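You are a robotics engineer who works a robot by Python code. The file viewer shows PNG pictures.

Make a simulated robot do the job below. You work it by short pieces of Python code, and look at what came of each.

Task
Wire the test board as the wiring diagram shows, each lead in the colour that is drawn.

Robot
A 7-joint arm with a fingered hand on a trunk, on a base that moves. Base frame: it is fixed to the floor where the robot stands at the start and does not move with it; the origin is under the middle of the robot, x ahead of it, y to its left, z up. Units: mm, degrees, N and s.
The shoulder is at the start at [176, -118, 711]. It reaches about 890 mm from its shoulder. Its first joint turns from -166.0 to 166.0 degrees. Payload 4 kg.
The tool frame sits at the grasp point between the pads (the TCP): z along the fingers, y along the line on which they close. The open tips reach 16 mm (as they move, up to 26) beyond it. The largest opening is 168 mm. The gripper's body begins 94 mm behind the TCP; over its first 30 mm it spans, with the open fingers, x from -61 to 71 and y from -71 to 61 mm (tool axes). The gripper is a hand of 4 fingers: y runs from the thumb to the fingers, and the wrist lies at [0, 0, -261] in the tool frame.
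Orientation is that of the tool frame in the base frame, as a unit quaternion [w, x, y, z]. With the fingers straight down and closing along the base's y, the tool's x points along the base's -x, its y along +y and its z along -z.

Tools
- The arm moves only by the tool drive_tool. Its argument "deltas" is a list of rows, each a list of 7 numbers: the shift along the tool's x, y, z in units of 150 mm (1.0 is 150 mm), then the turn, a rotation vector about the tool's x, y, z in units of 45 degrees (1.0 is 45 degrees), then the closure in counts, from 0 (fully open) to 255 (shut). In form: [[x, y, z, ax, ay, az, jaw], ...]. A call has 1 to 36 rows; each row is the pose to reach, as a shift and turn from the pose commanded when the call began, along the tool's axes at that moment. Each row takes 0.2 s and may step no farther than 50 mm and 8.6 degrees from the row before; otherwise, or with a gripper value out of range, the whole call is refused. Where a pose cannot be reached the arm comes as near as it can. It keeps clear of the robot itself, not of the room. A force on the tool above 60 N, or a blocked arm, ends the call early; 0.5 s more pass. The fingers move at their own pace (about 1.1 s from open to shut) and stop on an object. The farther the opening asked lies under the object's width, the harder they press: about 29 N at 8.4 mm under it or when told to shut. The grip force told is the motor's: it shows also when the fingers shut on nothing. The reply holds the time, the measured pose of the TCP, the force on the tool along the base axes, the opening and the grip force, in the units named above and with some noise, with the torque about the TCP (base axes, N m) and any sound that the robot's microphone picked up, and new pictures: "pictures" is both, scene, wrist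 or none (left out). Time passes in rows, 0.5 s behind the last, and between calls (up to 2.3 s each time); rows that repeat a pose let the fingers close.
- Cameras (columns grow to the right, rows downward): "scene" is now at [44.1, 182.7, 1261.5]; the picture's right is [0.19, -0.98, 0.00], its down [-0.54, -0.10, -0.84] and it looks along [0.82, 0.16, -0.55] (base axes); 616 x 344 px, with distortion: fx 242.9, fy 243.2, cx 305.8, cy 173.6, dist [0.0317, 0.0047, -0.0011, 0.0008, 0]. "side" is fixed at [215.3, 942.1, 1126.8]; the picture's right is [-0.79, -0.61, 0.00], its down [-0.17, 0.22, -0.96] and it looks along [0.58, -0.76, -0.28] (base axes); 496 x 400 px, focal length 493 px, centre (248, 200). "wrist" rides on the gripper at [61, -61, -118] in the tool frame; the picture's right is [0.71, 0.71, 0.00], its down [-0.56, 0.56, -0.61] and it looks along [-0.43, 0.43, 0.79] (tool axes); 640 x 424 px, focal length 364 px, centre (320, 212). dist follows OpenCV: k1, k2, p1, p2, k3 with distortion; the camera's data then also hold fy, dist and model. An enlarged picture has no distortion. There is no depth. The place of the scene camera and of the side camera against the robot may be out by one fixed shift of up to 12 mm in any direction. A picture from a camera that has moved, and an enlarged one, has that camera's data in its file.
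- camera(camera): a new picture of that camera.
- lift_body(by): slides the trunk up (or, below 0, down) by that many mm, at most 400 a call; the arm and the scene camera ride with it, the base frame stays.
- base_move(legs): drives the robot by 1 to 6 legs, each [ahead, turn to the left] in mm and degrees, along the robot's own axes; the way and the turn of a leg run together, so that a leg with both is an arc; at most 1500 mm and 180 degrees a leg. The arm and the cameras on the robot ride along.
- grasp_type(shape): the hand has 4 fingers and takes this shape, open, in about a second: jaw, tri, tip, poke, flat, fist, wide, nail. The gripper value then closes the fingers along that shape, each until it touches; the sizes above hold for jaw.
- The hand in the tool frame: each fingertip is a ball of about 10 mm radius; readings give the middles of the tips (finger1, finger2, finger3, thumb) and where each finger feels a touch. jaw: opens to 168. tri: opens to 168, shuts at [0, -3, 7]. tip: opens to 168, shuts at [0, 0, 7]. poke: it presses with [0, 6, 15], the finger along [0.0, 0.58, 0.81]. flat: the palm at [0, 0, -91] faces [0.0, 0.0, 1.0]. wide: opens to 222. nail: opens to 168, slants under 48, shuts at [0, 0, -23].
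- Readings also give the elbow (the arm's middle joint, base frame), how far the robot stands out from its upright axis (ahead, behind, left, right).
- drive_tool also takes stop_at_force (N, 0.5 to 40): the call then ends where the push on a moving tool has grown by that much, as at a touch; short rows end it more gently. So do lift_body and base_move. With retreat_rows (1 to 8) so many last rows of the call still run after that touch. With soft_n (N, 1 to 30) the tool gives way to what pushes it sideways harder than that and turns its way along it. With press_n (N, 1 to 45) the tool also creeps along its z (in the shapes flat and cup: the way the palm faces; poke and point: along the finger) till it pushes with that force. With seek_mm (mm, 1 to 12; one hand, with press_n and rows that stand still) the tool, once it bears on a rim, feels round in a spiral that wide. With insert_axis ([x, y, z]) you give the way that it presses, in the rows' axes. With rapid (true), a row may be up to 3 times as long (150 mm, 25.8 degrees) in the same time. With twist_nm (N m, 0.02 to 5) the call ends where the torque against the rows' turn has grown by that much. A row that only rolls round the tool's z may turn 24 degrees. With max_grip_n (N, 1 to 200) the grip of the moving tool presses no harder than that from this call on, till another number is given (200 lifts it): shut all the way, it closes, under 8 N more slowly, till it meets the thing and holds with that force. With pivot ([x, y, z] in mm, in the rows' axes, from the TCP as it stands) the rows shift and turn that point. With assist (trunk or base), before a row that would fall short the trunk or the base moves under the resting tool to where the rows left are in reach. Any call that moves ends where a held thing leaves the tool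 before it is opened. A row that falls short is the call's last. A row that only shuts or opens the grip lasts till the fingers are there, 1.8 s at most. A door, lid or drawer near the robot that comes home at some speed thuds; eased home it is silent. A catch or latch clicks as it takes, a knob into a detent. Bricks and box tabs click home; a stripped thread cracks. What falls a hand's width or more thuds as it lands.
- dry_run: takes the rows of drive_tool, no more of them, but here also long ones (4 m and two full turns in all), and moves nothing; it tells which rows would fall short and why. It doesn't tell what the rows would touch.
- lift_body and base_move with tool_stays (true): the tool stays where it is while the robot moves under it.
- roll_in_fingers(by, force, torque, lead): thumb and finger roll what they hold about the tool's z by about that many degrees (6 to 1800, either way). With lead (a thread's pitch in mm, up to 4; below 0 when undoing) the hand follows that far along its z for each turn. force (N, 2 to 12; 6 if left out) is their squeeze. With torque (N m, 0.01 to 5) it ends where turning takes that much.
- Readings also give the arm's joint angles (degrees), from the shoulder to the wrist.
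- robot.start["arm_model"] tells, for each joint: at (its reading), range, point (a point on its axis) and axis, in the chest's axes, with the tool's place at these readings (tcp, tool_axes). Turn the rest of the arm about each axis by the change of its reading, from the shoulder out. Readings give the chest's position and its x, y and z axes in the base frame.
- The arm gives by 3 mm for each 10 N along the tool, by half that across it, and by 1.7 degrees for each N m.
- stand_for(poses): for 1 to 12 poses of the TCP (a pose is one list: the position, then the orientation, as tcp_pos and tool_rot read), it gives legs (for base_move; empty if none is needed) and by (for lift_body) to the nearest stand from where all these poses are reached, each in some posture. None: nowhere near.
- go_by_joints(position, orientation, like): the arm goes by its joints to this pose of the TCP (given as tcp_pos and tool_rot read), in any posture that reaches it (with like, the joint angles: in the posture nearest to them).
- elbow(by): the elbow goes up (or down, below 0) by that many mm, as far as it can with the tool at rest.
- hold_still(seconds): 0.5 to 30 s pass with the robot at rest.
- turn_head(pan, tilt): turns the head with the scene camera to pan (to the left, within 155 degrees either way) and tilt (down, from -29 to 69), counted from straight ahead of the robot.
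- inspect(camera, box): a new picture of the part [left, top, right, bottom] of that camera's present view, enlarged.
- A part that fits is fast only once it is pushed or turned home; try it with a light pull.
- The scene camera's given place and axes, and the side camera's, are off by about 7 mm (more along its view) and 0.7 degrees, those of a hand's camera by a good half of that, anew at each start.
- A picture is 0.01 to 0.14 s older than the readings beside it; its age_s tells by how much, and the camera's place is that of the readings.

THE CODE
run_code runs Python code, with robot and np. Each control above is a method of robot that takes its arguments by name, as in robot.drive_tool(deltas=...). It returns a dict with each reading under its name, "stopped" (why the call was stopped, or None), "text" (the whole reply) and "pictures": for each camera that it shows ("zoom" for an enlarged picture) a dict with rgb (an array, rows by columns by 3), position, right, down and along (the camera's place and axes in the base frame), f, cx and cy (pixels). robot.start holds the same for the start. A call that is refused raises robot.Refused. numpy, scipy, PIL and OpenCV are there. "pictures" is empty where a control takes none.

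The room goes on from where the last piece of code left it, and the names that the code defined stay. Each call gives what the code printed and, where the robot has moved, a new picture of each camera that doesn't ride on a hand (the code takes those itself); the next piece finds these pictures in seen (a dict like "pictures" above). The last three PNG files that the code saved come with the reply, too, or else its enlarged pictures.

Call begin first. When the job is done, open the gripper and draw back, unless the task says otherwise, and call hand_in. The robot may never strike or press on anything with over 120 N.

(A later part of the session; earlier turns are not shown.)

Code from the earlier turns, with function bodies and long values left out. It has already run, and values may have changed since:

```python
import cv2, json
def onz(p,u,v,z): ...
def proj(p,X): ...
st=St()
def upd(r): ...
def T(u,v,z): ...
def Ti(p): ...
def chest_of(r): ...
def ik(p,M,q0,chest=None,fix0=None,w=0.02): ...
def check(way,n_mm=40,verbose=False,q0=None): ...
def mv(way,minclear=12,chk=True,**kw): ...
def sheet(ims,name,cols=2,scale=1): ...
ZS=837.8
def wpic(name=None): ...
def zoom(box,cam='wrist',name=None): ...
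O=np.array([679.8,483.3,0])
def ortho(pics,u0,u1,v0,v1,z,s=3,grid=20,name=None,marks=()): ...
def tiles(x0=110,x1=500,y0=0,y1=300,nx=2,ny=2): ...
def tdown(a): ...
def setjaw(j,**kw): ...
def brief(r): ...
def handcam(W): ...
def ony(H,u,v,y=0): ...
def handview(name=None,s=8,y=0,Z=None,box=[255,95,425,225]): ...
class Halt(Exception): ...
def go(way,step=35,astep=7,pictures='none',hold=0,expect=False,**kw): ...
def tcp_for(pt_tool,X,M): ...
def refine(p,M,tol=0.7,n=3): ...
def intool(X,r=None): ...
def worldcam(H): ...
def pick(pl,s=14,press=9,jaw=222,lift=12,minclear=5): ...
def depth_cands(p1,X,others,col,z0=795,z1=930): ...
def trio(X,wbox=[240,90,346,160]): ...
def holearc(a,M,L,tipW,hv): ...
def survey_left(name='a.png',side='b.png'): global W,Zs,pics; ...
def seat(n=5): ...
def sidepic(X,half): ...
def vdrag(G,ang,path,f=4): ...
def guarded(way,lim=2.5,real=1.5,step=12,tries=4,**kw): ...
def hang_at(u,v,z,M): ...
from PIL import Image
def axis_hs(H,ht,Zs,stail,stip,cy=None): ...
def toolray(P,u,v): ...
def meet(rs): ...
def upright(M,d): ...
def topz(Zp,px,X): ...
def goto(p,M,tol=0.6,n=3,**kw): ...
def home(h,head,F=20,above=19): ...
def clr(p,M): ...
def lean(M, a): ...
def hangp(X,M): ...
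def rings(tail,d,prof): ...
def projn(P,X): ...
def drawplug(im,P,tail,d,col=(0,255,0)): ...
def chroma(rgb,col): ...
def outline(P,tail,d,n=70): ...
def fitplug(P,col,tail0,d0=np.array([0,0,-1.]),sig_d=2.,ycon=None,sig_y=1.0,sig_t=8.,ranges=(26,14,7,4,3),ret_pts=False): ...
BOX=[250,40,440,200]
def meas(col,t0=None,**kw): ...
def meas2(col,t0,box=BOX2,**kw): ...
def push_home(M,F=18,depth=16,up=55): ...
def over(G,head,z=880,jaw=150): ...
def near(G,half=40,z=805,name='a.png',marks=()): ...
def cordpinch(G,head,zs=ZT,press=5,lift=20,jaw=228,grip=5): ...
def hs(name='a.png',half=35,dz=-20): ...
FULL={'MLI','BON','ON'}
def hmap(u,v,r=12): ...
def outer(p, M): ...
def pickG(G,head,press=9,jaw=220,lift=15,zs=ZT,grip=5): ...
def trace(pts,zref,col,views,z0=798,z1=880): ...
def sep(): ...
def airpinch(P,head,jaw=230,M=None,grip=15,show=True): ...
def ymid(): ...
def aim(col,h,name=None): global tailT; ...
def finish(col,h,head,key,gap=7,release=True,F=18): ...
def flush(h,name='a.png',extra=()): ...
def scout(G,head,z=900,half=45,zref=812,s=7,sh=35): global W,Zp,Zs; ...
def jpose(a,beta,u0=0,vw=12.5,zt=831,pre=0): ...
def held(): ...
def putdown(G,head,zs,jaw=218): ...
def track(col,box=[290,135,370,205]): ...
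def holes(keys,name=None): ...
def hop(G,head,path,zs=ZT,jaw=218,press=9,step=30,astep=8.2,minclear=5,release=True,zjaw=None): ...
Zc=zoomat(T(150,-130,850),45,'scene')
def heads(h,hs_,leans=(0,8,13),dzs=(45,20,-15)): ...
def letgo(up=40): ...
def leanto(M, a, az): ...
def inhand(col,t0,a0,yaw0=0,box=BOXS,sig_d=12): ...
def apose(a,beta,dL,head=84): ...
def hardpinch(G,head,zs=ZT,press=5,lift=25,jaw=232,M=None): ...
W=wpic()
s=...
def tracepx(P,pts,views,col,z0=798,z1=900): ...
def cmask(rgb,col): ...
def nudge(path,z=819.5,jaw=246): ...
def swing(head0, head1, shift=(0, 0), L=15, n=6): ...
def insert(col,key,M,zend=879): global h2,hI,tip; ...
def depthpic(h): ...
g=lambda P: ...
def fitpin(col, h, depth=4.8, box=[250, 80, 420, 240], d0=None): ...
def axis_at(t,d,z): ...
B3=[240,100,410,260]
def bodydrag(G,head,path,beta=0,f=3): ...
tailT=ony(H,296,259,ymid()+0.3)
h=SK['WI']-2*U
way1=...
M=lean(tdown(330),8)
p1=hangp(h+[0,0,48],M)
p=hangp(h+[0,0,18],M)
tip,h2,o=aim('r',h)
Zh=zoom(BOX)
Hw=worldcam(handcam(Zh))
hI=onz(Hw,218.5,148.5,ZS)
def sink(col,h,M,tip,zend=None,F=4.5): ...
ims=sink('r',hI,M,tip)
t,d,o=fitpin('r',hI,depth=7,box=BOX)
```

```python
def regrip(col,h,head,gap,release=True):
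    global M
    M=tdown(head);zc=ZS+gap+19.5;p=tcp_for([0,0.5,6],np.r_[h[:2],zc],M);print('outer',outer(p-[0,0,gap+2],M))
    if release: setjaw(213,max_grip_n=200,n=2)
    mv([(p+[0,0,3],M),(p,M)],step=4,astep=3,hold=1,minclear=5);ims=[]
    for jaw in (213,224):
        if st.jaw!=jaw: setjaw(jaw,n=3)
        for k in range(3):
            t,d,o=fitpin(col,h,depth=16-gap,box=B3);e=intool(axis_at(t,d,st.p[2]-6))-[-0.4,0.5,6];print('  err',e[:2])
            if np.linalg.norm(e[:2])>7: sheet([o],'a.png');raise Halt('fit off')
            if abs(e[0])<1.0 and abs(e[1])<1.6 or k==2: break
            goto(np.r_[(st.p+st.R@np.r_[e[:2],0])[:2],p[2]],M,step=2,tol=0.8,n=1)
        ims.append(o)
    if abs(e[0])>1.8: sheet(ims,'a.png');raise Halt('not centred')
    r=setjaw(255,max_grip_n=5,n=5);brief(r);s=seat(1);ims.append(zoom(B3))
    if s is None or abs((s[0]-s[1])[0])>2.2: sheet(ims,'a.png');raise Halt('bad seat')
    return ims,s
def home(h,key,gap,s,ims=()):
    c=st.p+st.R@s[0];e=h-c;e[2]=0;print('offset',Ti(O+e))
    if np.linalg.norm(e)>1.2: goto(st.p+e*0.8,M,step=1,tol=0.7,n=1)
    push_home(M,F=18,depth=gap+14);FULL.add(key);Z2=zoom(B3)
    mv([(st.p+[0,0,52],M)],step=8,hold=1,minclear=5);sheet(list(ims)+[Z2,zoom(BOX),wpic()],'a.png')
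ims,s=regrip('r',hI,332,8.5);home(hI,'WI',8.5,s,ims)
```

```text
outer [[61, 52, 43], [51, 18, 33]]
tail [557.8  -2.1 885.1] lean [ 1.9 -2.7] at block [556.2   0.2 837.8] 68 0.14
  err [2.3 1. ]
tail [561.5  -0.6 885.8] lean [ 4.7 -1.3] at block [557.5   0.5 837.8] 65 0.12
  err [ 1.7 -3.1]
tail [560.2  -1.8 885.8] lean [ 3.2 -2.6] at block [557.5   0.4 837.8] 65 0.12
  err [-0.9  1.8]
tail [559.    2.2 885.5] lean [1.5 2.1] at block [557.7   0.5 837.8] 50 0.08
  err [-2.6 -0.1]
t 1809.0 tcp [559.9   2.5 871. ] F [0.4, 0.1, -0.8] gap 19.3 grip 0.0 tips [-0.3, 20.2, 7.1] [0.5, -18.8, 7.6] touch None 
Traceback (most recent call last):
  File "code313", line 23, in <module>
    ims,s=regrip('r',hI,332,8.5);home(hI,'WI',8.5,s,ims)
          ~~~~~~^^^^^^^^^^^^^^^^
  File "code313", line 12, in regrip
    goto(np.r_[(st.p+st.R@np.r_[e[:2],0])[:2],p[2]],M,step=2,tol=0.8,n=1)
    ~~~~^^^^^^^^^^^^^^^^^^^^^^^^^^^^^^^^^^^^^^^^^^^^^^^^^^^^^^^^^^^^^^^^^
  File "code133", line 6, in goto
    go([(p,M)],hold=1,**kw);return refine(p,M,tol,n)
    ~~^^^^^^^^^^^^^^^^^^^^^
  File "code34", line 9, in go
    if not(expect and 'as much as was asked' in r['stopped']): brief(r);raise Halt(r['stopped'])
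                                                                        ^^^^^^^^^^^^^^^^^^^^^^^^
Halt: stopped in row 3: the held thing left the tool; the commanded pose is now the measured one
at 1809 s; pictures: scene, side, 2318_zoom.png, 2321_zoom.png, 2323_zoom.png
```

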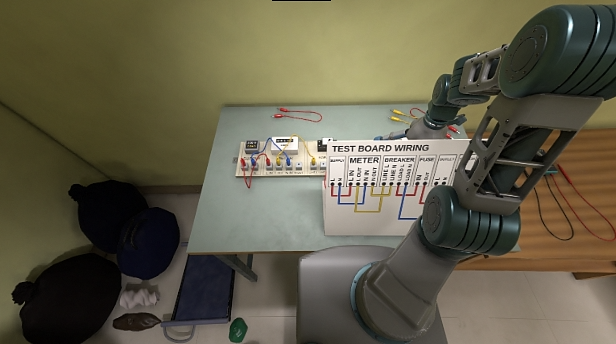

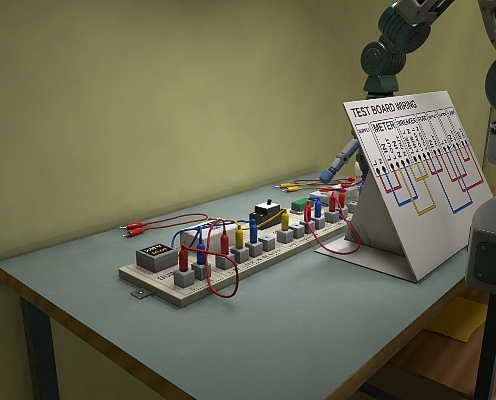

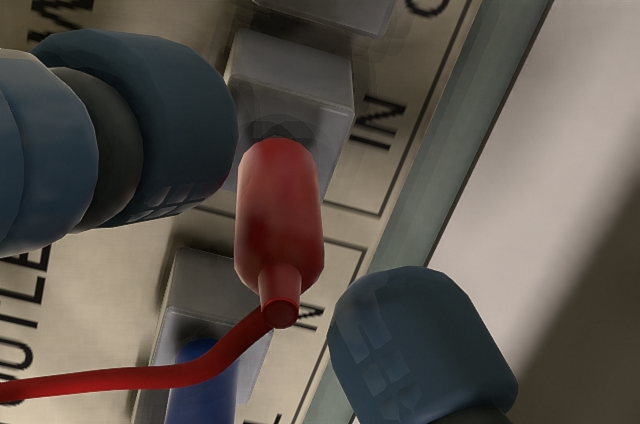

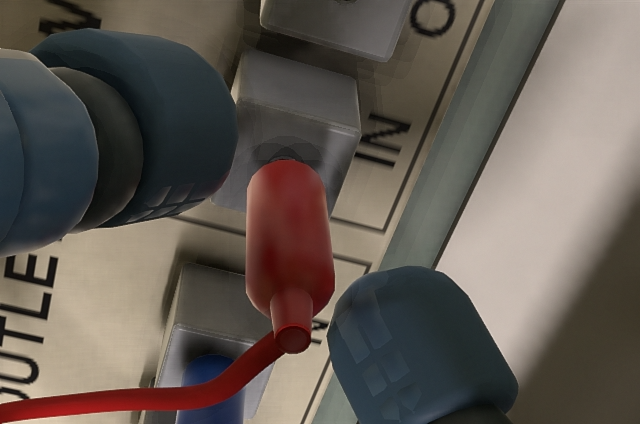

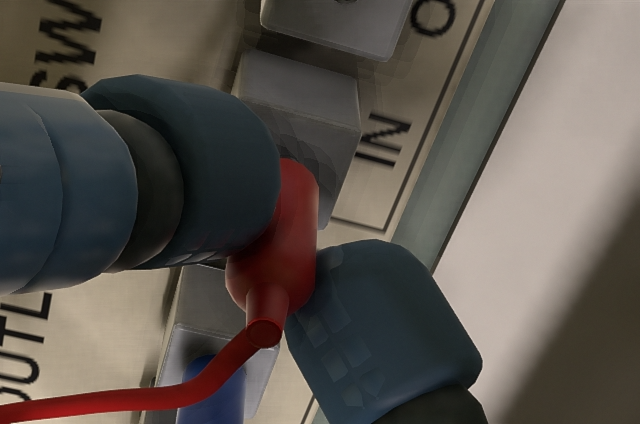

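```python
def regrip(col,h,head,gap,release=True,move=True):
    global M
    M=tdown(head);zc=ZS+gap+19.5;p=tcp_for([0,0.5,6],np.r_[h[:2],zc],M);print('outer',outer(p-[0,0,gap+2],M))
    if release: setjaw(216,max_grip_n=200,n=3)
    if move: mv([(p+[0,0,3],M),(p,M)],step=4,astep=3,hold=1,minclear=5)
    ims=[]
    for k in range(4):
        t,d,o=fitpin(col,h,depth=16-gap,box=B3);e=intool(axis_at(t,d,st.p[2]-6))-[-0.3,0.5,6];print('  err',e[:2])
        if np.linalg.norm(e[:2])>7: sheet([o],'a.png');raise Halt('fit off')
        if abs(e[0])<1.0 and abs(e[1])<1.8 or k==3: break
        goto(np.r_[(st.p+st.R@np.r_[e[:2],0])[:2],p[2]],M,step=2,tol=0.8,n=1)
    ims.append(o)
    if abs(e[0])>1.8: sheet(ims,'a.png');raise Halt('not centred')
    r=setjaw(255,max_grip_n=5,n=5);brief(r);s=seat(1);ims.append(zoom(B3))
    if s is None or abs((s[0]-s[1])[0])>2.2: sheet(ims,'a.png');raise Halt('bad seat')
    return ims,s
ims,s=regrip('r',hI,332,8.5,release=False,move=False);home(hI,'WI',8.5,s,ims)
```

```text
outer [[61, 52, 43], [51, 18, 33]]
tail [559.6   3.6 885.9] lean [2.6 3.6] at block [557.4   0.7 837.8] 65 0.21
  err [-0.7  0.2]
t 1811.1 tcp [559.9   2.3 870.8] F [-0.35, 0.07, 0.02] gap 7.5 grip 4.9 tips [0.2, 13.8, 6.3] [0.8, -12.8, 7.3] touch [None, [-0.6, 7.1, 6.5], None, [0.3, -4.6, 5.6]] 
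contact [-0.5  0.7  6.4] tips [0.5 0.5 6.8] rel [-0.9  0.2 -0.4] grip 5.5 F [-0.58, 0.63, -0.03]
offset [-1.7 -1.3  0. ]
contact [-0.2  1.   6.5] tips [0.6 1.1 6.5] rel [-0.8 -0.1 -0. ] grip 26.7 F [-0.84, 0.93, -0.59]
t 1821.0 tcp [558.    0.9 861.6] F [-2.8, 1.1, 5.1] gap 7.9 grip 26.3 tips [0.4, 13.4, 7.0] [0.5, -11.2, 5.7] touch [None, [-0.7, 7.5, 7.2], None, [1.5, -4.8, 4.9]] 
went 9.7 stopped
clearance now (18, 'palm-card')
at 1826 s; pictures: scene, side, a.png
```

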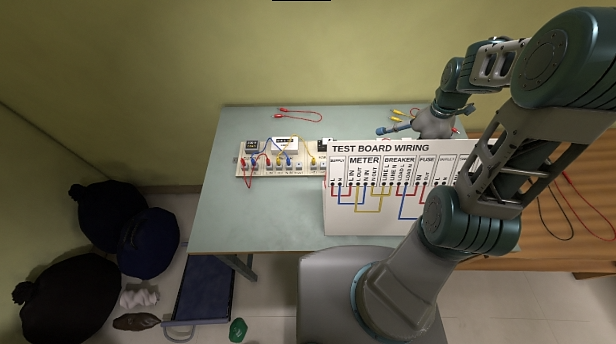

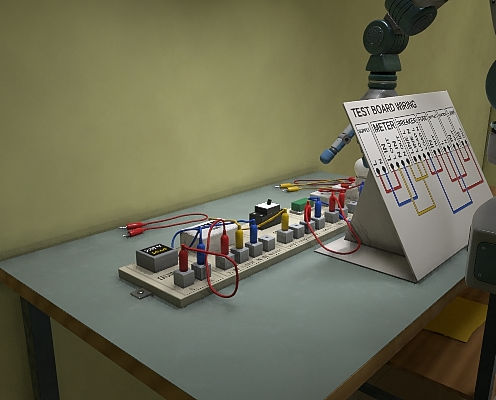

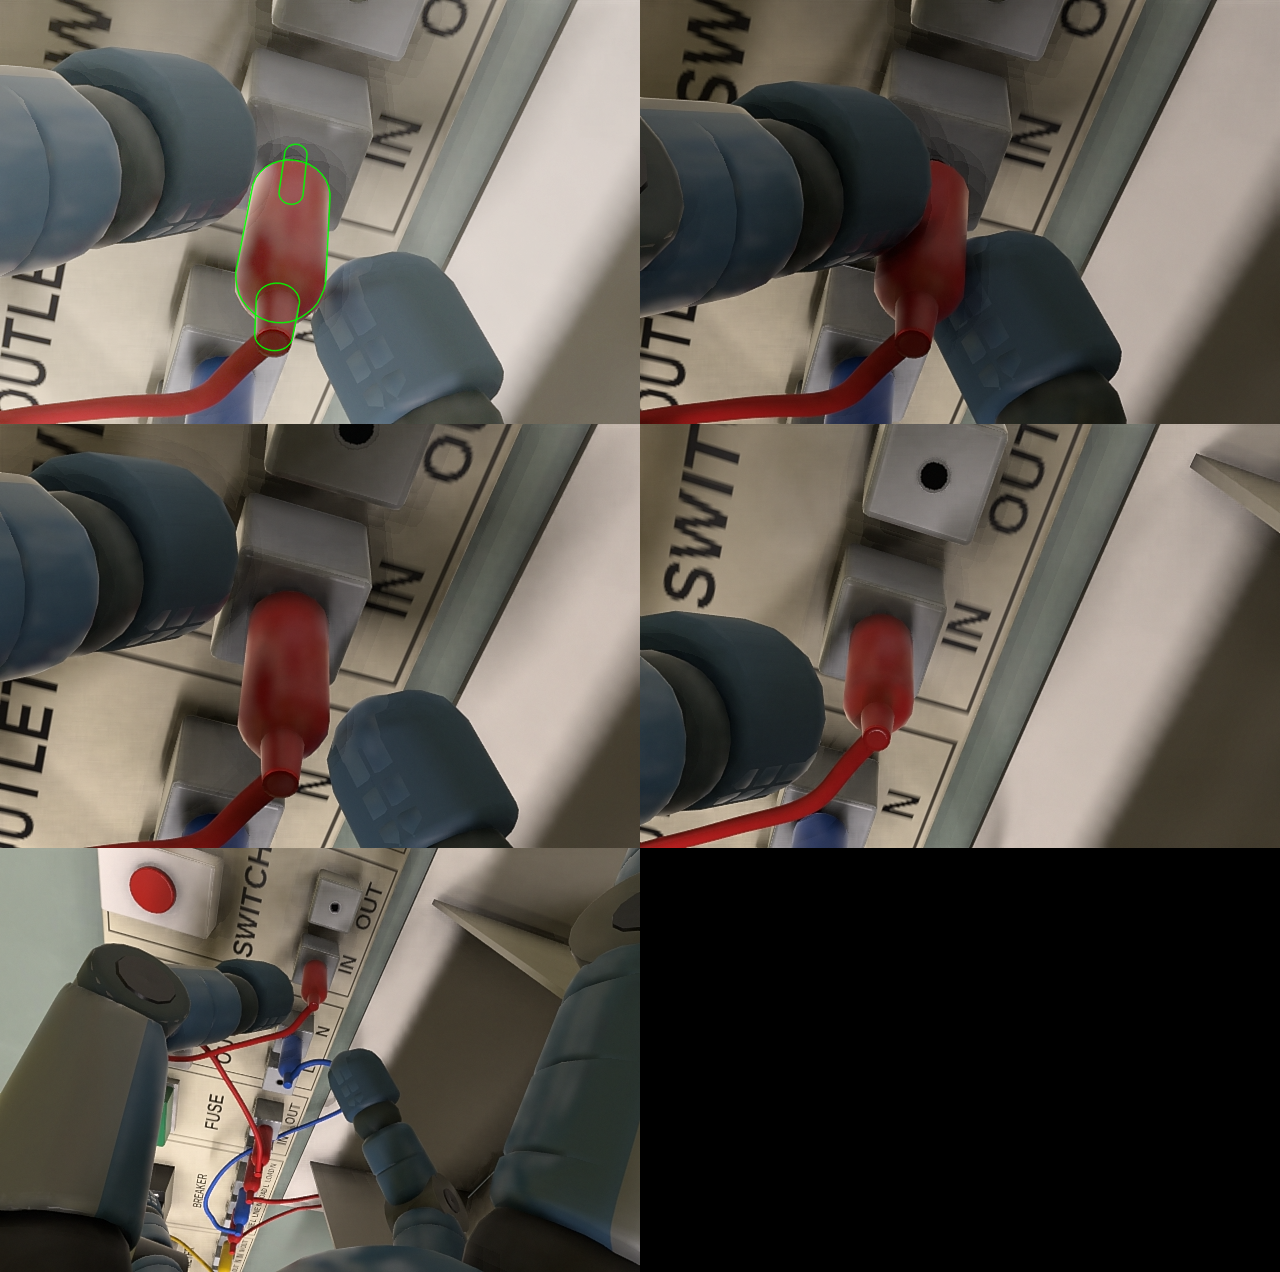

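```python
M=tdown(152);G=(613,252)
way=[(T(555,40,965),tdown(332),215),(T(560,170,1000),tdown(300)),(T(580,215,990),tdown(220)),(T(*G,940),M),(T(*G,868),M,220)]
print(check(way));print(check([(T(*G,868),M),(T(735,200,1000),tdown(160)),(T(735,200,1195),tdown(160)),(T(330,215,1195),tdown(160))]))
print(Ti(np.array(st.r['chest position'])))
```

```text
{'clear': (34, 'pinch-card'), 'err': np.float64(0.0), 'lim': 10, 'q': [13.0, 7.0, 66.0, 39.0, 0.0, 75.0, 8.0]}
{'clear': (15, 'outer-fin'), 'err': np.float64(75.7), 'lim': 1, 'q': [-5.0, -0.0, 40.0, 22.0, -0.0, 114.0, 25.0]}
[ 385.2 -475.6 1097. ]
at 1826 s; pictures: none, as the robot has not moved
```

```python
q0=check(way)['q'];sp,sR=st.p.copy(),st.R.copy();st.p,st.R=T(*G,868),M
for l in (-10,-20,-30):
    for hd in (165,190):
        Ml=lean(tdown(hd),l)
        print(l,hd,check([(T(650,225,930),lean(tdown(160),l/3)),(T(730,195,1000),lean(tdown(hd),l/2)),(T(730,195,1190),Ml),(T(330,215,1190),Ml)],q0=q0))
st.p,st.R=sp,sR
```

```text
-10 165 {'clear': (55, 'link0-card'), 'err': np.float64(42.9), 'lim': 3, 'q': [-3.0, -2.0, 34.0, 31.0, -4.0, 105.0, 24.0]}
-10 190 {'clear': (55, 'link0-card'), 'err': np.float64(42.9), 'lim': 3, 'q': [-3.0, -2.0, 34.0, 31.0, -4.0, 105.0, -1.0]}
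-20 165 {'clear': (59, 'link0-card'), 'err': np.float64(45.5), 'lim': 10, 'q': [34.0, -51.0, 45.0, 12.0, -23.0, 104.0, 53.0]}
-20 190 {'clear': (59, 'link0-card'), 'err': np.float64(45.5), 'lim': 10, 'q': [34.0, -51.0, 45.0, 12.0, -23.0, 104.0, 28.0]}
-30 165 {'clear': (58, 'link0-card'), 'err': np.float64(20.1), 'lim': 9, 'q': [37.0, -50.0, 45.0, 13.0, -68.0, 97.0, 94.0]}
-30 190 {'clear': (58, 'link0-card'), 'err': np.float64(20.1), 'lim': 9, 'q': [37.0, -50.0, 45.0, 13.0, -68.0, 97.0, 69.0]}
at 1826 s; pictures: none, as the robot has not moved
```

```python
ch=chest_of(st.r);print(type(ch),ch)
def maxz(u,v,l,fw=0,hd=170):
    q=np.array(q0,float);Ml=lean(tdown(hd),l);best=None
    for z in range(950,1260,15):
        q,e=ik(T(u,v-fw,z),Ml,q,ch)
        if e>2 or q[3]<22: break
        best=z
    return best
for fw in (0,35):
    for l in (-15,-30):
        print(fw,l,[(u,maxz(u,185,l,fw)) for u in (330,450,560,620,680,730)])
```

```text
<class 'tuple'> (array([ 172.4,  141. , 1097. ]), array([[ 1. ,  0.1,  0. ],
       [-0.1,  1. ,  0. ],
       [ 0. ,  0. ,  1. ]]))
0 -15 [(330, 1250), (450, 1250), (560, 1145), (620, 1115), (680, 1085), (730, 1055)]
0 -30 [(330, 1250), (450, 1250), (560, 1235), (620, 1205), (680, 1175), (730, 1145)]
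35 -15 [(330, 1250), (450, 1250), (560, 1160), (620, 1145), (680, 1115), (730, 1085)]
35 -30 [(330, 1250), (450, 1250), (560, 1235), (620, 1220), (680, 1190), (730, 1175)]
at 1826 s; pictures: none, as the robot has not moved
```

```python
M=tdown(152);mv(way[:3],hold=0);mv(way[3:],hold=2);refine(T(*G,868),M,1,2);brief(st.r)
scout((607,252),152,half=40,zref=806.3,s=9,sh=25);Image.fromarray(W['rgb']).save('b.png')
```

```text
t 1833.7 tcp [612.9 252.5 867.2] F [-0.2, -0.8, -0.2] gap 21.7 grip 0.1 tips [-0.2, 20.2, 6.5] [0.2, -20.3, 7.1] touch None
at 1834 s; pictures: scene, side, a.png, b.png
```

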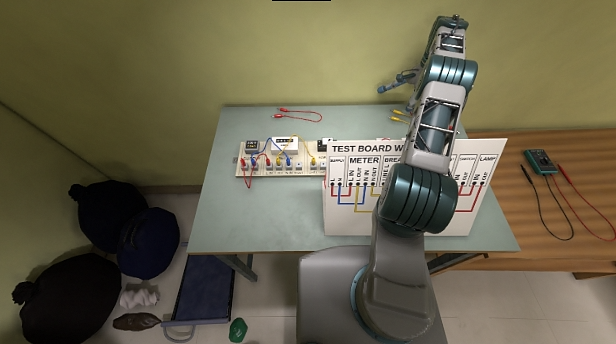

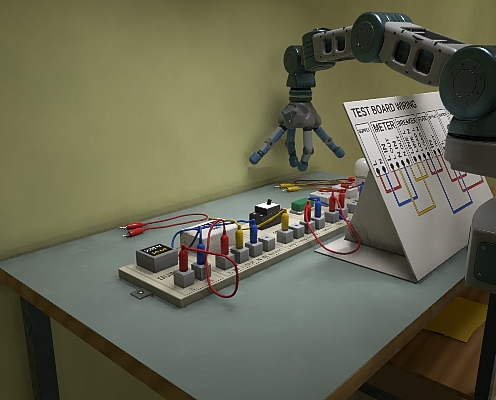

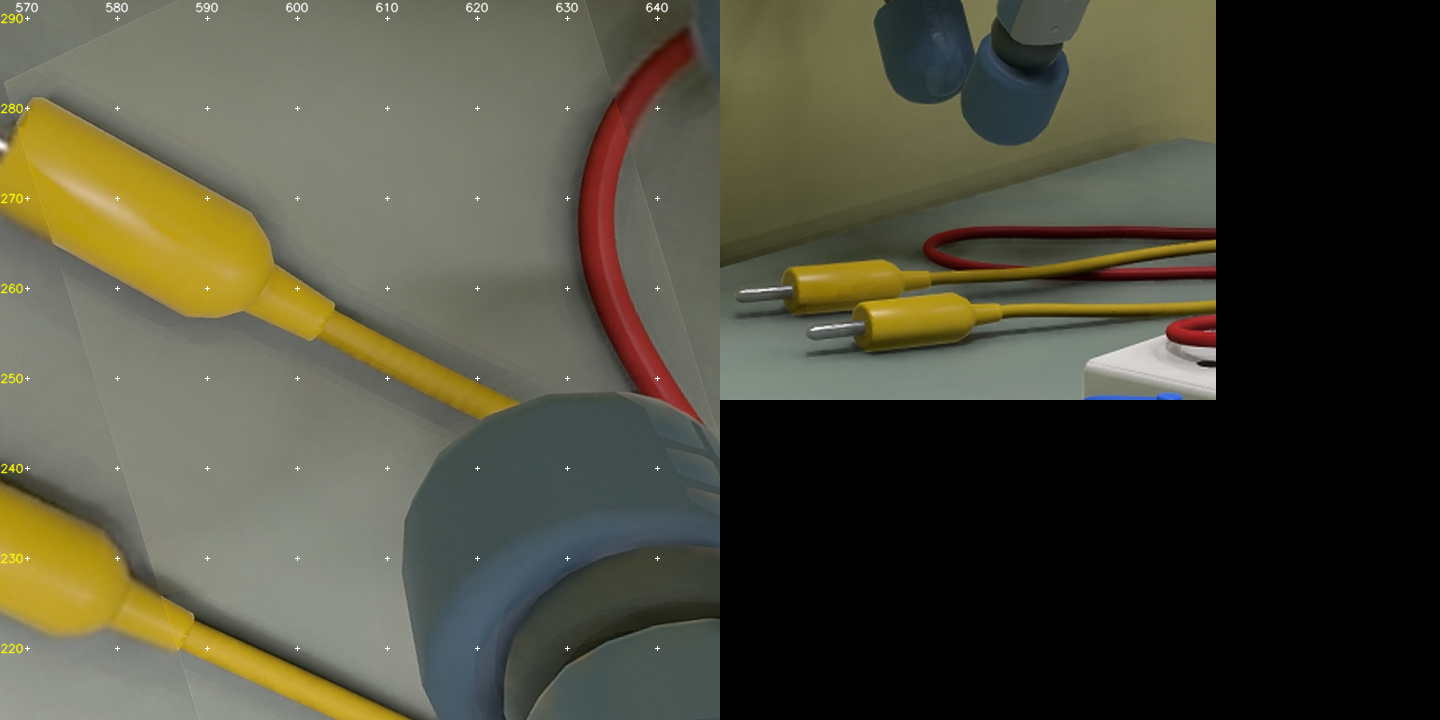

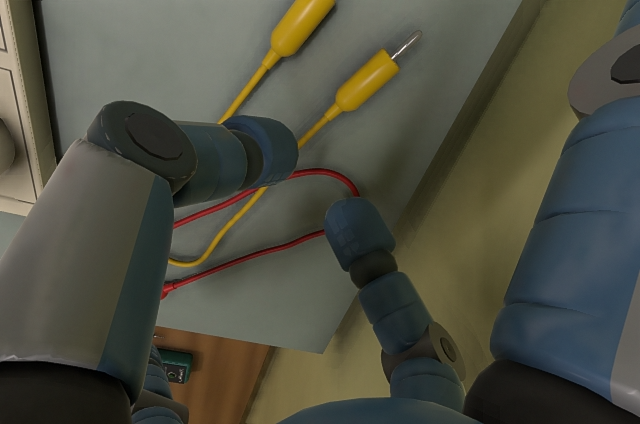

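```python
Z0=hardpinch((611.7,251.9),153,lift=9)
M=swing(153,183,(0,4),L=13)
H,im1=handview()
r=go([(T(608,258,845),M),(T(600,250,880),M)],step=6,hold=4);brief(r);print(sep())
H,im=handview();Zs=sidepic(st.p-[0,0,15],35);sheet([Z0,im1,im,Zs],'a.png')
```

```text
outer [[20, 11, 2], [20, 11, 2]]
t 1839.2 tcp [612.  252.4 818.6] F [-0.1, 0.2, 0.9] gap 15.6 grip 0.0 tips [0.1, 16.7, 6.1] [0.8, -17.3, 7.2] touch [None, None, None, [1.4, -17.7, 17.7]] 
t 1842.3 tcp [611.1 253.1 814.8] F [-0.99, 0.39, 5.1] gap 11.6 grip 19.6 tips [0.4, 6.4, 1.6] [-0.5, -7.9, 3.3] touch [[99.9, -0.3, 12.4], None, None, None] 
t 1843.2 tcp [611.1 253.  814.8] F [-1.1, 0.42, 4.4] gap 11.1 grip 28.6 tips [0.4, 6.4, 1.6] [-0.5, -7.6, 2.6] touch [[97.7, -0.4, 12.9], None, [-98.7, -0.2, 14.3], None] 
t 1844.1 tcp [610.6 251.6 819.4] F [0.0, 0.1, -0.2] gap 11.0 grip 28.9 tips [0.4, 6.4, 1.6] [-0.5, -7.6, 2.6] touch None 
sep 14.0
t 1845.9 tcp [612.3 262.6 819.5] F [0.3, 0.0, -0.3] gap 11.0 grip 29.0 tips [-0.7, 5.5, 2.2] [-0.5, -7.6, 2.6] touch None 
t 1849.1 tcp [600.1 250.8 880. ] F [-0.55, -0.42, -0.07] gap 11.0 grip 29.2 tips [-0.7, 5.5, 2.2] [0.1, -7.2, 3.1] touch None 
12.7
at 1849 s; pictures: scene, side, a.png
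```

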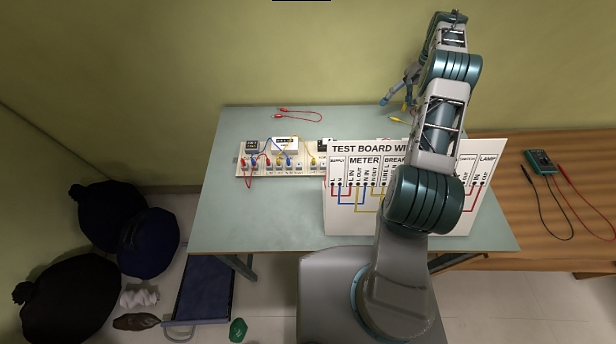

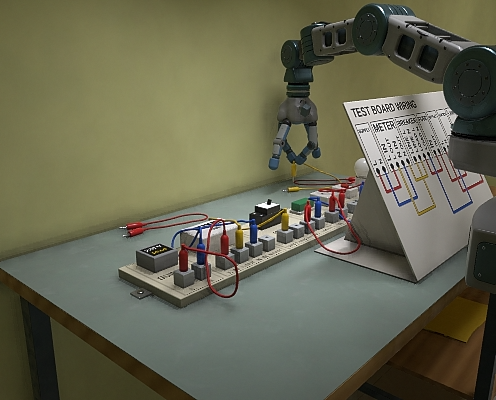

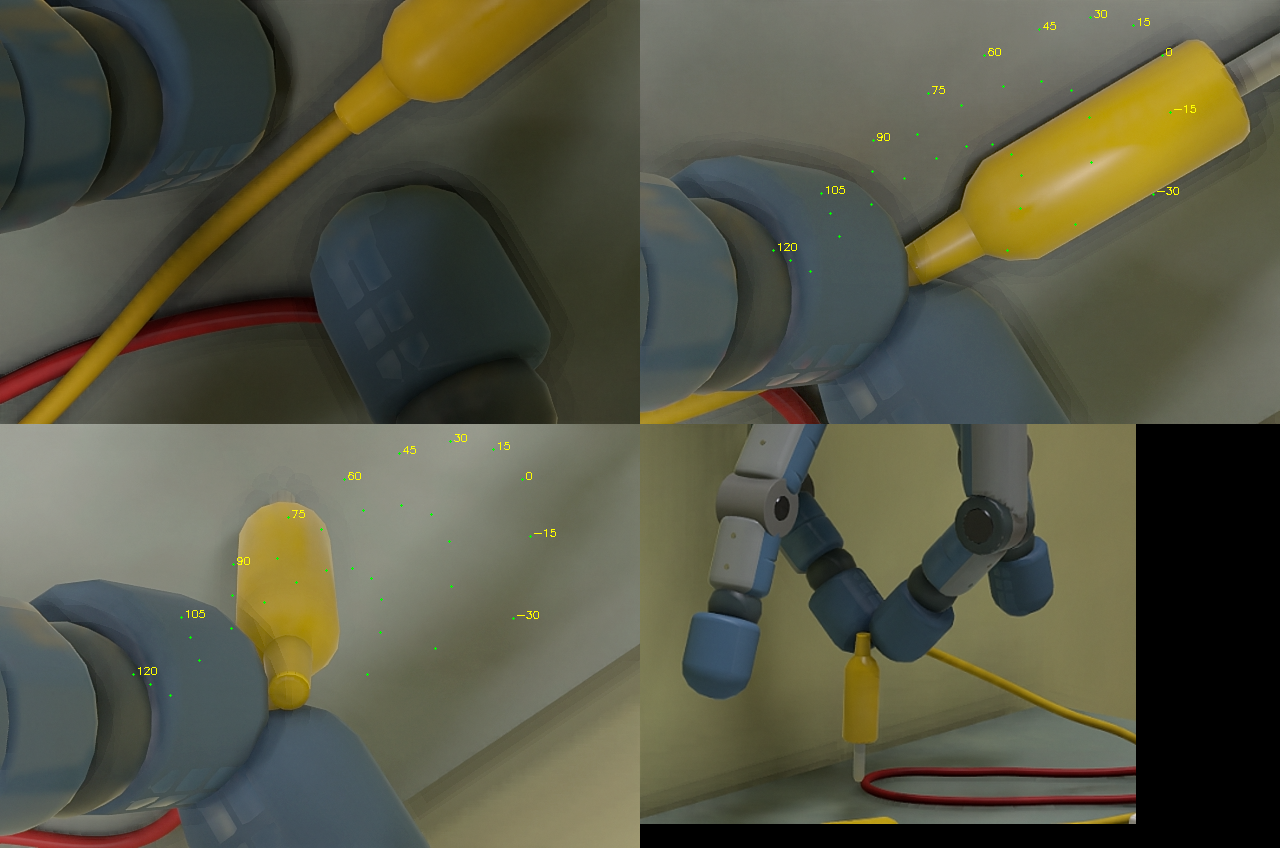

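```python
tailT=ony(H,289,266,ymid()+0.3);print(tailT)
ims=[]
for w in ([(T(640,235,930),lean(tdown(180),-6)),(T(722,203,1000),lean(tdown(178),-18))],[(T(735,192,1075),lean(tdown(175),-27))]):
    mv(w,step=10,astep=3,hold=2);brief(st.r);ims+=[sidepic(T(680,200,860),90),wpic()]
    assert st.r['grip_force']>22
sheet(ims,'a.png')
```

```text
[10.8 -0.5  5.2]
t 1853.4 tcp [720.8 203.4 999.8] F [-0.09, -0.12, -0.95] gap 11.0 grip 28.7 tips [-0.7, 5.5, 2.2] [0.4, -7.6, 3.6] touch None 
t 1856.3 tcp [ 736.6  192.4 1075.1] F [0.44, 0.1, -0.07] gap 11.0 grip 28.3 tips [-0.7, 5.5, 2.2] [0.4, -7.6, 3.6] touch None
at 1857 s; pictures: scene, side, a.png
```

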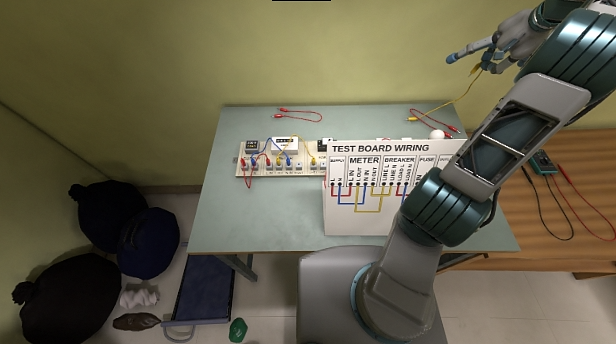

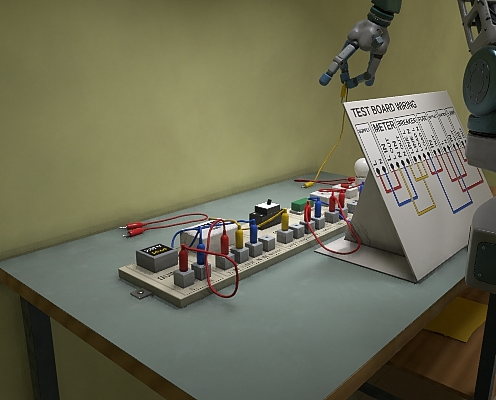

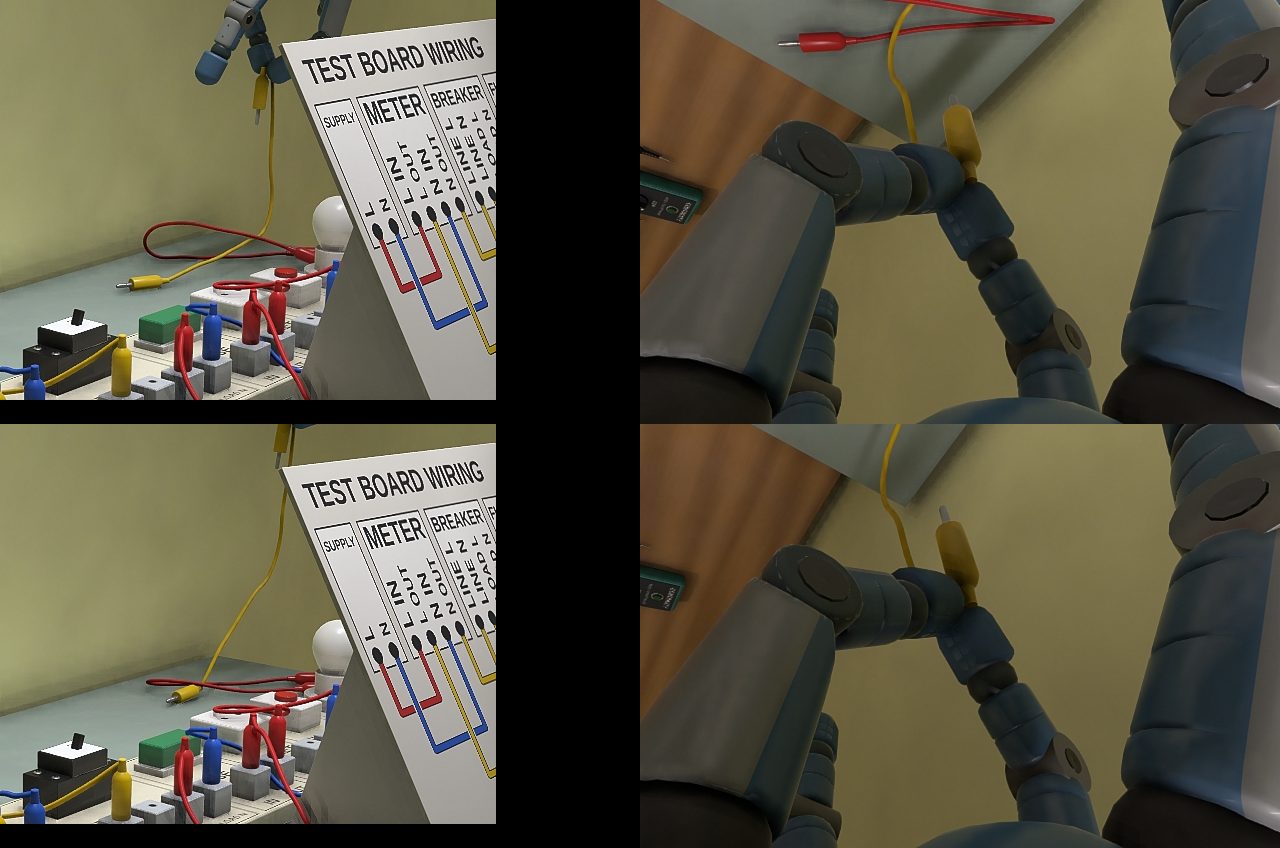

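```python
ims=[sidepic(T(670,210,830),45)]
for w in ([(T(738,190,1105),lean(tdown(175),-29))],[(T(733,186,1138),lean(tdown(175),-31))]):
    mv(w,step=6,astep=3,hold=3);brief(st.r);ims+=[sidepic(T(690,205,830),45)]
    assert st.r['grip_force']>22
ims.append(robot.inspect(camera='scene',box=[390,90,490,150])['pictures']['zoom'])
sheet(ims,'a.png')
```

```text
t 1858.4 tcp [ 738.4  188.6 1105.3] F [0.44, 0.11, -0.4] gap 11.0 grip 29.6 tips [-0.7, 5.5, 2.2] [0.4, -7.6, 3.6] touch None 
t 1860.6 tcp [ 732.5  186.  1139.2] F [-0.3, 0.29, -0.24] gap 11.0 grip 28.9 tips [-0.7, 5.5, 2.2] [0.4, -7.6, 3.6] touch None
at 1861 s; pictures: scene, side, a.png
```

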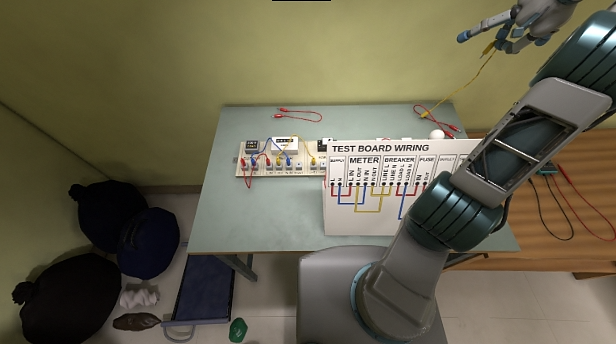

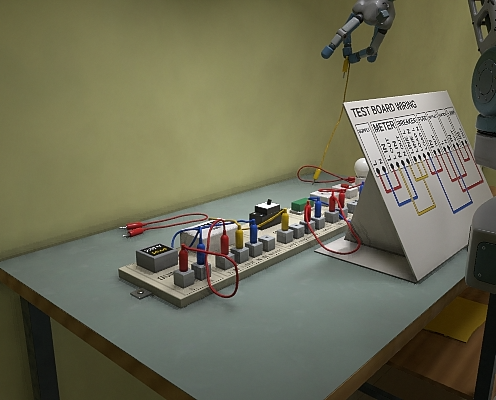

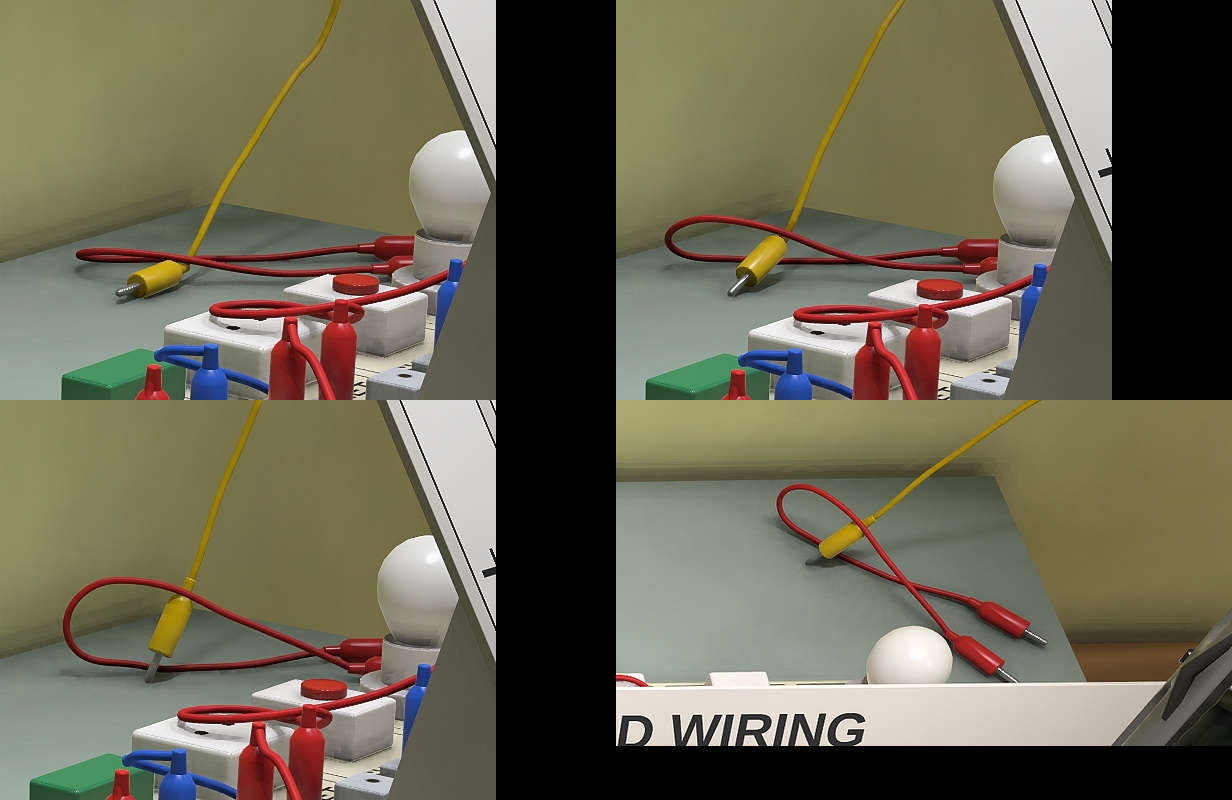

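```python
print(st.r['joint angles'])
for l in (-32,-40,-48):
    for (u,v,z) in ((700,200,1180),(700,200,1215),(670,210,1230),(670,210,1260)):
        print(l,(u,v,z),check([(T(u,v,z),lean(tdown(175),l))]))
```

```text
[35.7, 8.6, 27.8, 58.9, -48.8, 61.5, 9.8]
-32 (700, 200, 1180) {'clear': (88, 'link0-card'), 'err': np.float64(2.9), 'lim': 25, 'q': [44.0, -6.0, 32.0, 43.0, -59.0, 68.0, 28.0]}
-32 (700, 200, 1215) {'clear': (99, 'link0-card'), 'err': np.float64(19.7), 'lim': 24, 'q': [46.0, -9.0, 29.0, 43.0, -57.0, 69.0, 29.0]}
-32 (670, 210, 1230) {'clear': (97, 'link0-card'), 'err': np.float64(21.9), 'lim': 25, 'q': [44.0, -12.0, 27.0, 44.0, -53.0, 70.0, 29.0]}
-32 (670, 210, 1260) {'clear': (99, 'link0-card'), 'err': np.float64(36.8), 'lim': 24, 'q': [46.0, -17.0, 25.0, 43.0, -48.0, 72.0, 27.0]}
-40 (700, 200, 1180) {'clear': (79, 'link0-card'), 'err': np.float64(0.0), 'lim': 37, 'q': [33.0, 11.0, 18.0, 70.0, -46.0, 51.0, 7.0]}
-40 (700, 200, 1215) {'clear': (86, 'link0-card'), 'err': np.float64(0.0), 'lim': 27, 'q': [39.0, 3.0, 24.0, 53.0, -57.0, 59.0, 22.0]}
-40 (670, 210, 1230) {'clear': (85, 'link0-card'), 'err': np.float64(0.0), 'lim': 27, 'q': [38.0, -0.0, 24.0, 50.0, -57.0, 61.0, 27.0]}
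-40 (670, 210, 1260) {'clear': (89, 'link0-card'), 'err': np.float64(13.1), 'lim': 23, 'q': [46.0, -12.0, 26.0, 41.0, -58.0, 65.0, 34.0]}
-48 (700, 200, 1180) {'clear': (78, 'link0-card'), 'err': np.float64(0.0), 'lim': 40, 'q': [32.0, 15.0, 12.0, 84.0, -44.0, 38.0, -1.0]}
-48 (700, 200, 1215) {'clear': (81, 'link0-card'), 'err': np.float64(0.0), 'lim': 36, 'q': [34.0, 13.0, 14.0, 74.0, -48.0, 43.0, 7.0]}
-48 (670, 210, 1230) {'clear': (77, 'link0-card'), 'err': np.float64(0.0), 'lim': 36, 'q': [31.0, 11.0, 12.0, 74.0, -46.0, 45.0, 10.0]}
-48 (670, 210, 1260) {'clear': (83, 'link0-card'), 'err': np.float64(0.0), 'lim': 31, 'q': [35.0, 7.0, 16.0, 61.0, -53.0, 51.0, 19.0]}
at 1861 s; pictures: none, as the robot has not moved
```

```python
ims=[];Ml=lean(tdown(175),-42)
for w in ([(T(710,200,1165),lean(tdown(175),-38))],[(T(695,210,1190),Ml)],[(T(690,215,1215),Ml)]):
    mv(w,step=5,astep=2.5,hold=4);brief(st.r);ims+=[sidepic(T(690,205,850),50)]
    assert st.r['grip_force']>22
ims.append(robot.inspect(camera='scene',box=[390,80,500,150])['pictures']['zoom'])
sheet(ims,'a.png')
```

```text
t 1863.1 tcp [ 709.1  198.8 1164.3] F [0.05, -0.13, -0.36] gap 11.0 grip 29.0 tips [-0.7, 5.5, 2.2] [0.4, -7.6, 3.6] touch None 
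t 1866.0 tcp [ 695.5  210.1 1188.8] F [-0.31, -0.34, -0.24] gap 11.0 grip 29.4 tips [-0.7, 5.5, 2.2] [0.4, -7.6, 3.6] touch None 
t 1868.7 tcp [ 690.3  214.8 1214.9] F [-0.04, 0.06, 0.05] gap 11.0 grip 29.3 tips [-0.7, 5.5, 2.2] [0.4, -7.6, 3.6] touch None
at 1869 s; pictures: scene, side, a.png
```

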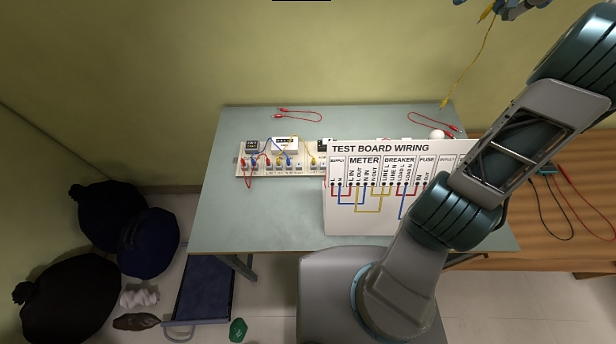

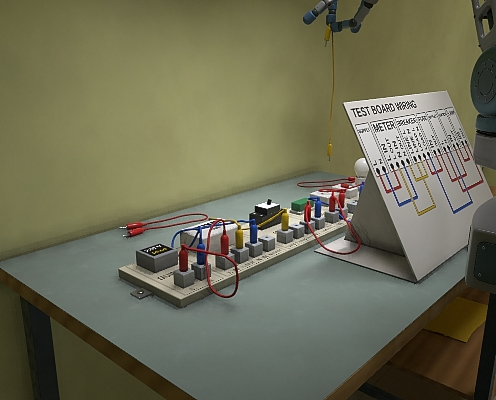

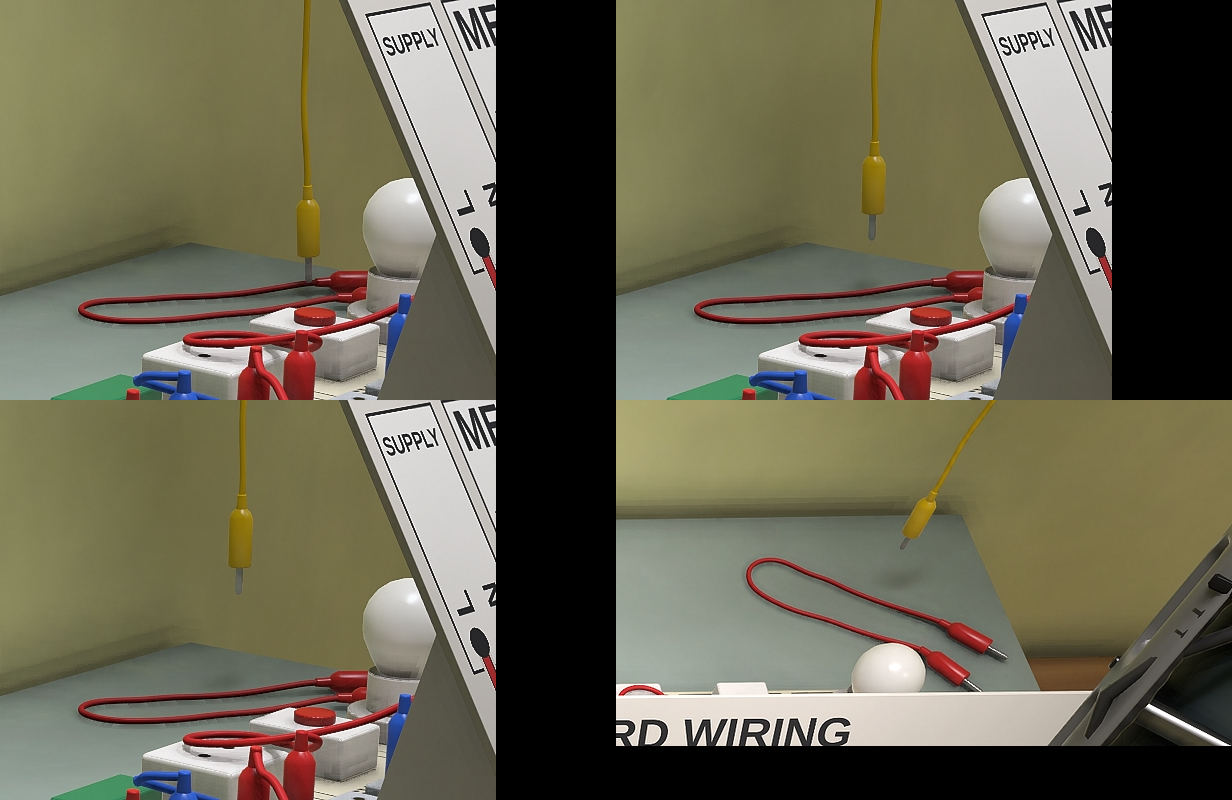

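```python
w1=[(T(600,220,1195),lean(tdown(178),-36)),(T(450,228,1185),lean(tdown(190),-20))];w2=[(T(358,228,1178),lean(tdown(200),-12))]
print(check(w1+w2))
mv(w1,step=12,astep=3,hold=1);mv(w2,step=8,astep=3,hold=8);brief(st.r)
Zs=sidepic(T(370,230,850),50);Zc=robot.inspect(camera='scene',box=[290,60,400,140])['pictures']['zoom']
for P_ in (Zs,Zc):
    for z in (800,822): q=proj(P_,T(370,232,z));cv2.circle(P_['rgb'],(int(q[0]),int(q[1])),3,(0,255,0),-1)
sheet([Zs,Zc],'a.png')
```

```text
{'clear': (58, 'link0-card'), 'err': np.float64(0.0), 'lim': 15, 'q': [9.0, -15.0, 34.0, 35.0, -7.0, 100.0, -7.0]}
t 1876.6 tcp [ 386.7  229.  1177.6] F [0.3, 0.9, -0.3] gap 10.1 grip 29.4 tips [-0.1, 4.1, 2.3] [0.3, -8.2, 2.9] touch None 
Traceback (most recent call last):
  File "code324", line 3, in <module>
    mv(w1,step=12,astep=3,hold=1);mv(w2,step=8,astep=3,hold=8);brief(st.r)
                                  ~~^^^^^^^^^^^^^^^^^^^^^^^^^^
  File "code18", line 19, in mv
    r=go(way,**kw)
  File "code34", line 9, in go
    if not(expect and 'as much as was asked' in r['stopped']): brief(r);raise Halt(r['stopped'])
                                                                        ^^^^^^^^^^^^^^^^^^^^^^^^
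Halt: stopped in row 10: the held thing left the tool; the commanded pose is now the measured one
at 1877 s; pictures: scene, side
```

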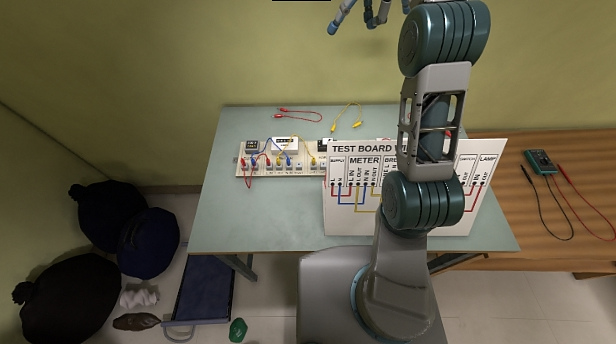

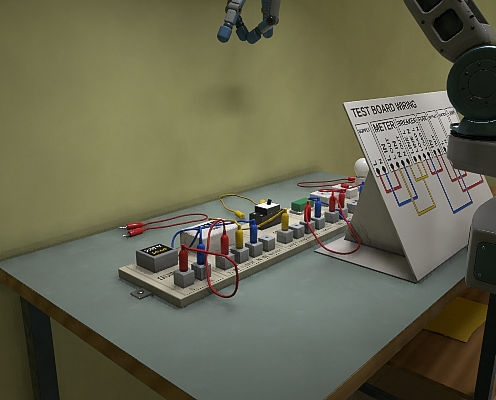

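```python
print(st.r['text'][-400:])
setjaw(150,max_grip_n=200,n=3);mv([(T(340,200,990),tdown(170))],hold=2)
P=tiles(200,520,0,300,2,2)
ortho(P,250,550,90,340,805,s=3.8,name='a.png');sheet([P[0],sidepic(T(380,220,820),70)],'b.png')
```

```text
70.0]
trunk travel left (down, up): [-581.0, 9.0]
robot x, y, heading: [171.6, 139.2, -5.0]
stands out: [754.0, 258.0, 267.0, 267.0]
chest position: [172.1, 142.8, 1097.8]
chest axes: [[0.9957, -0.0921, -0.0001], [0.0921, 0.9957, -0.0001], [0.0001, 0.0001, 1.0]]
head pan, tilt: [0.0, 58.1]
heard: thud, thud
stopped in row 10: the held thing left the tool; the commanded pose is now the measured one
at 1882 s; pictures: scene, side, a.png, b.png
```

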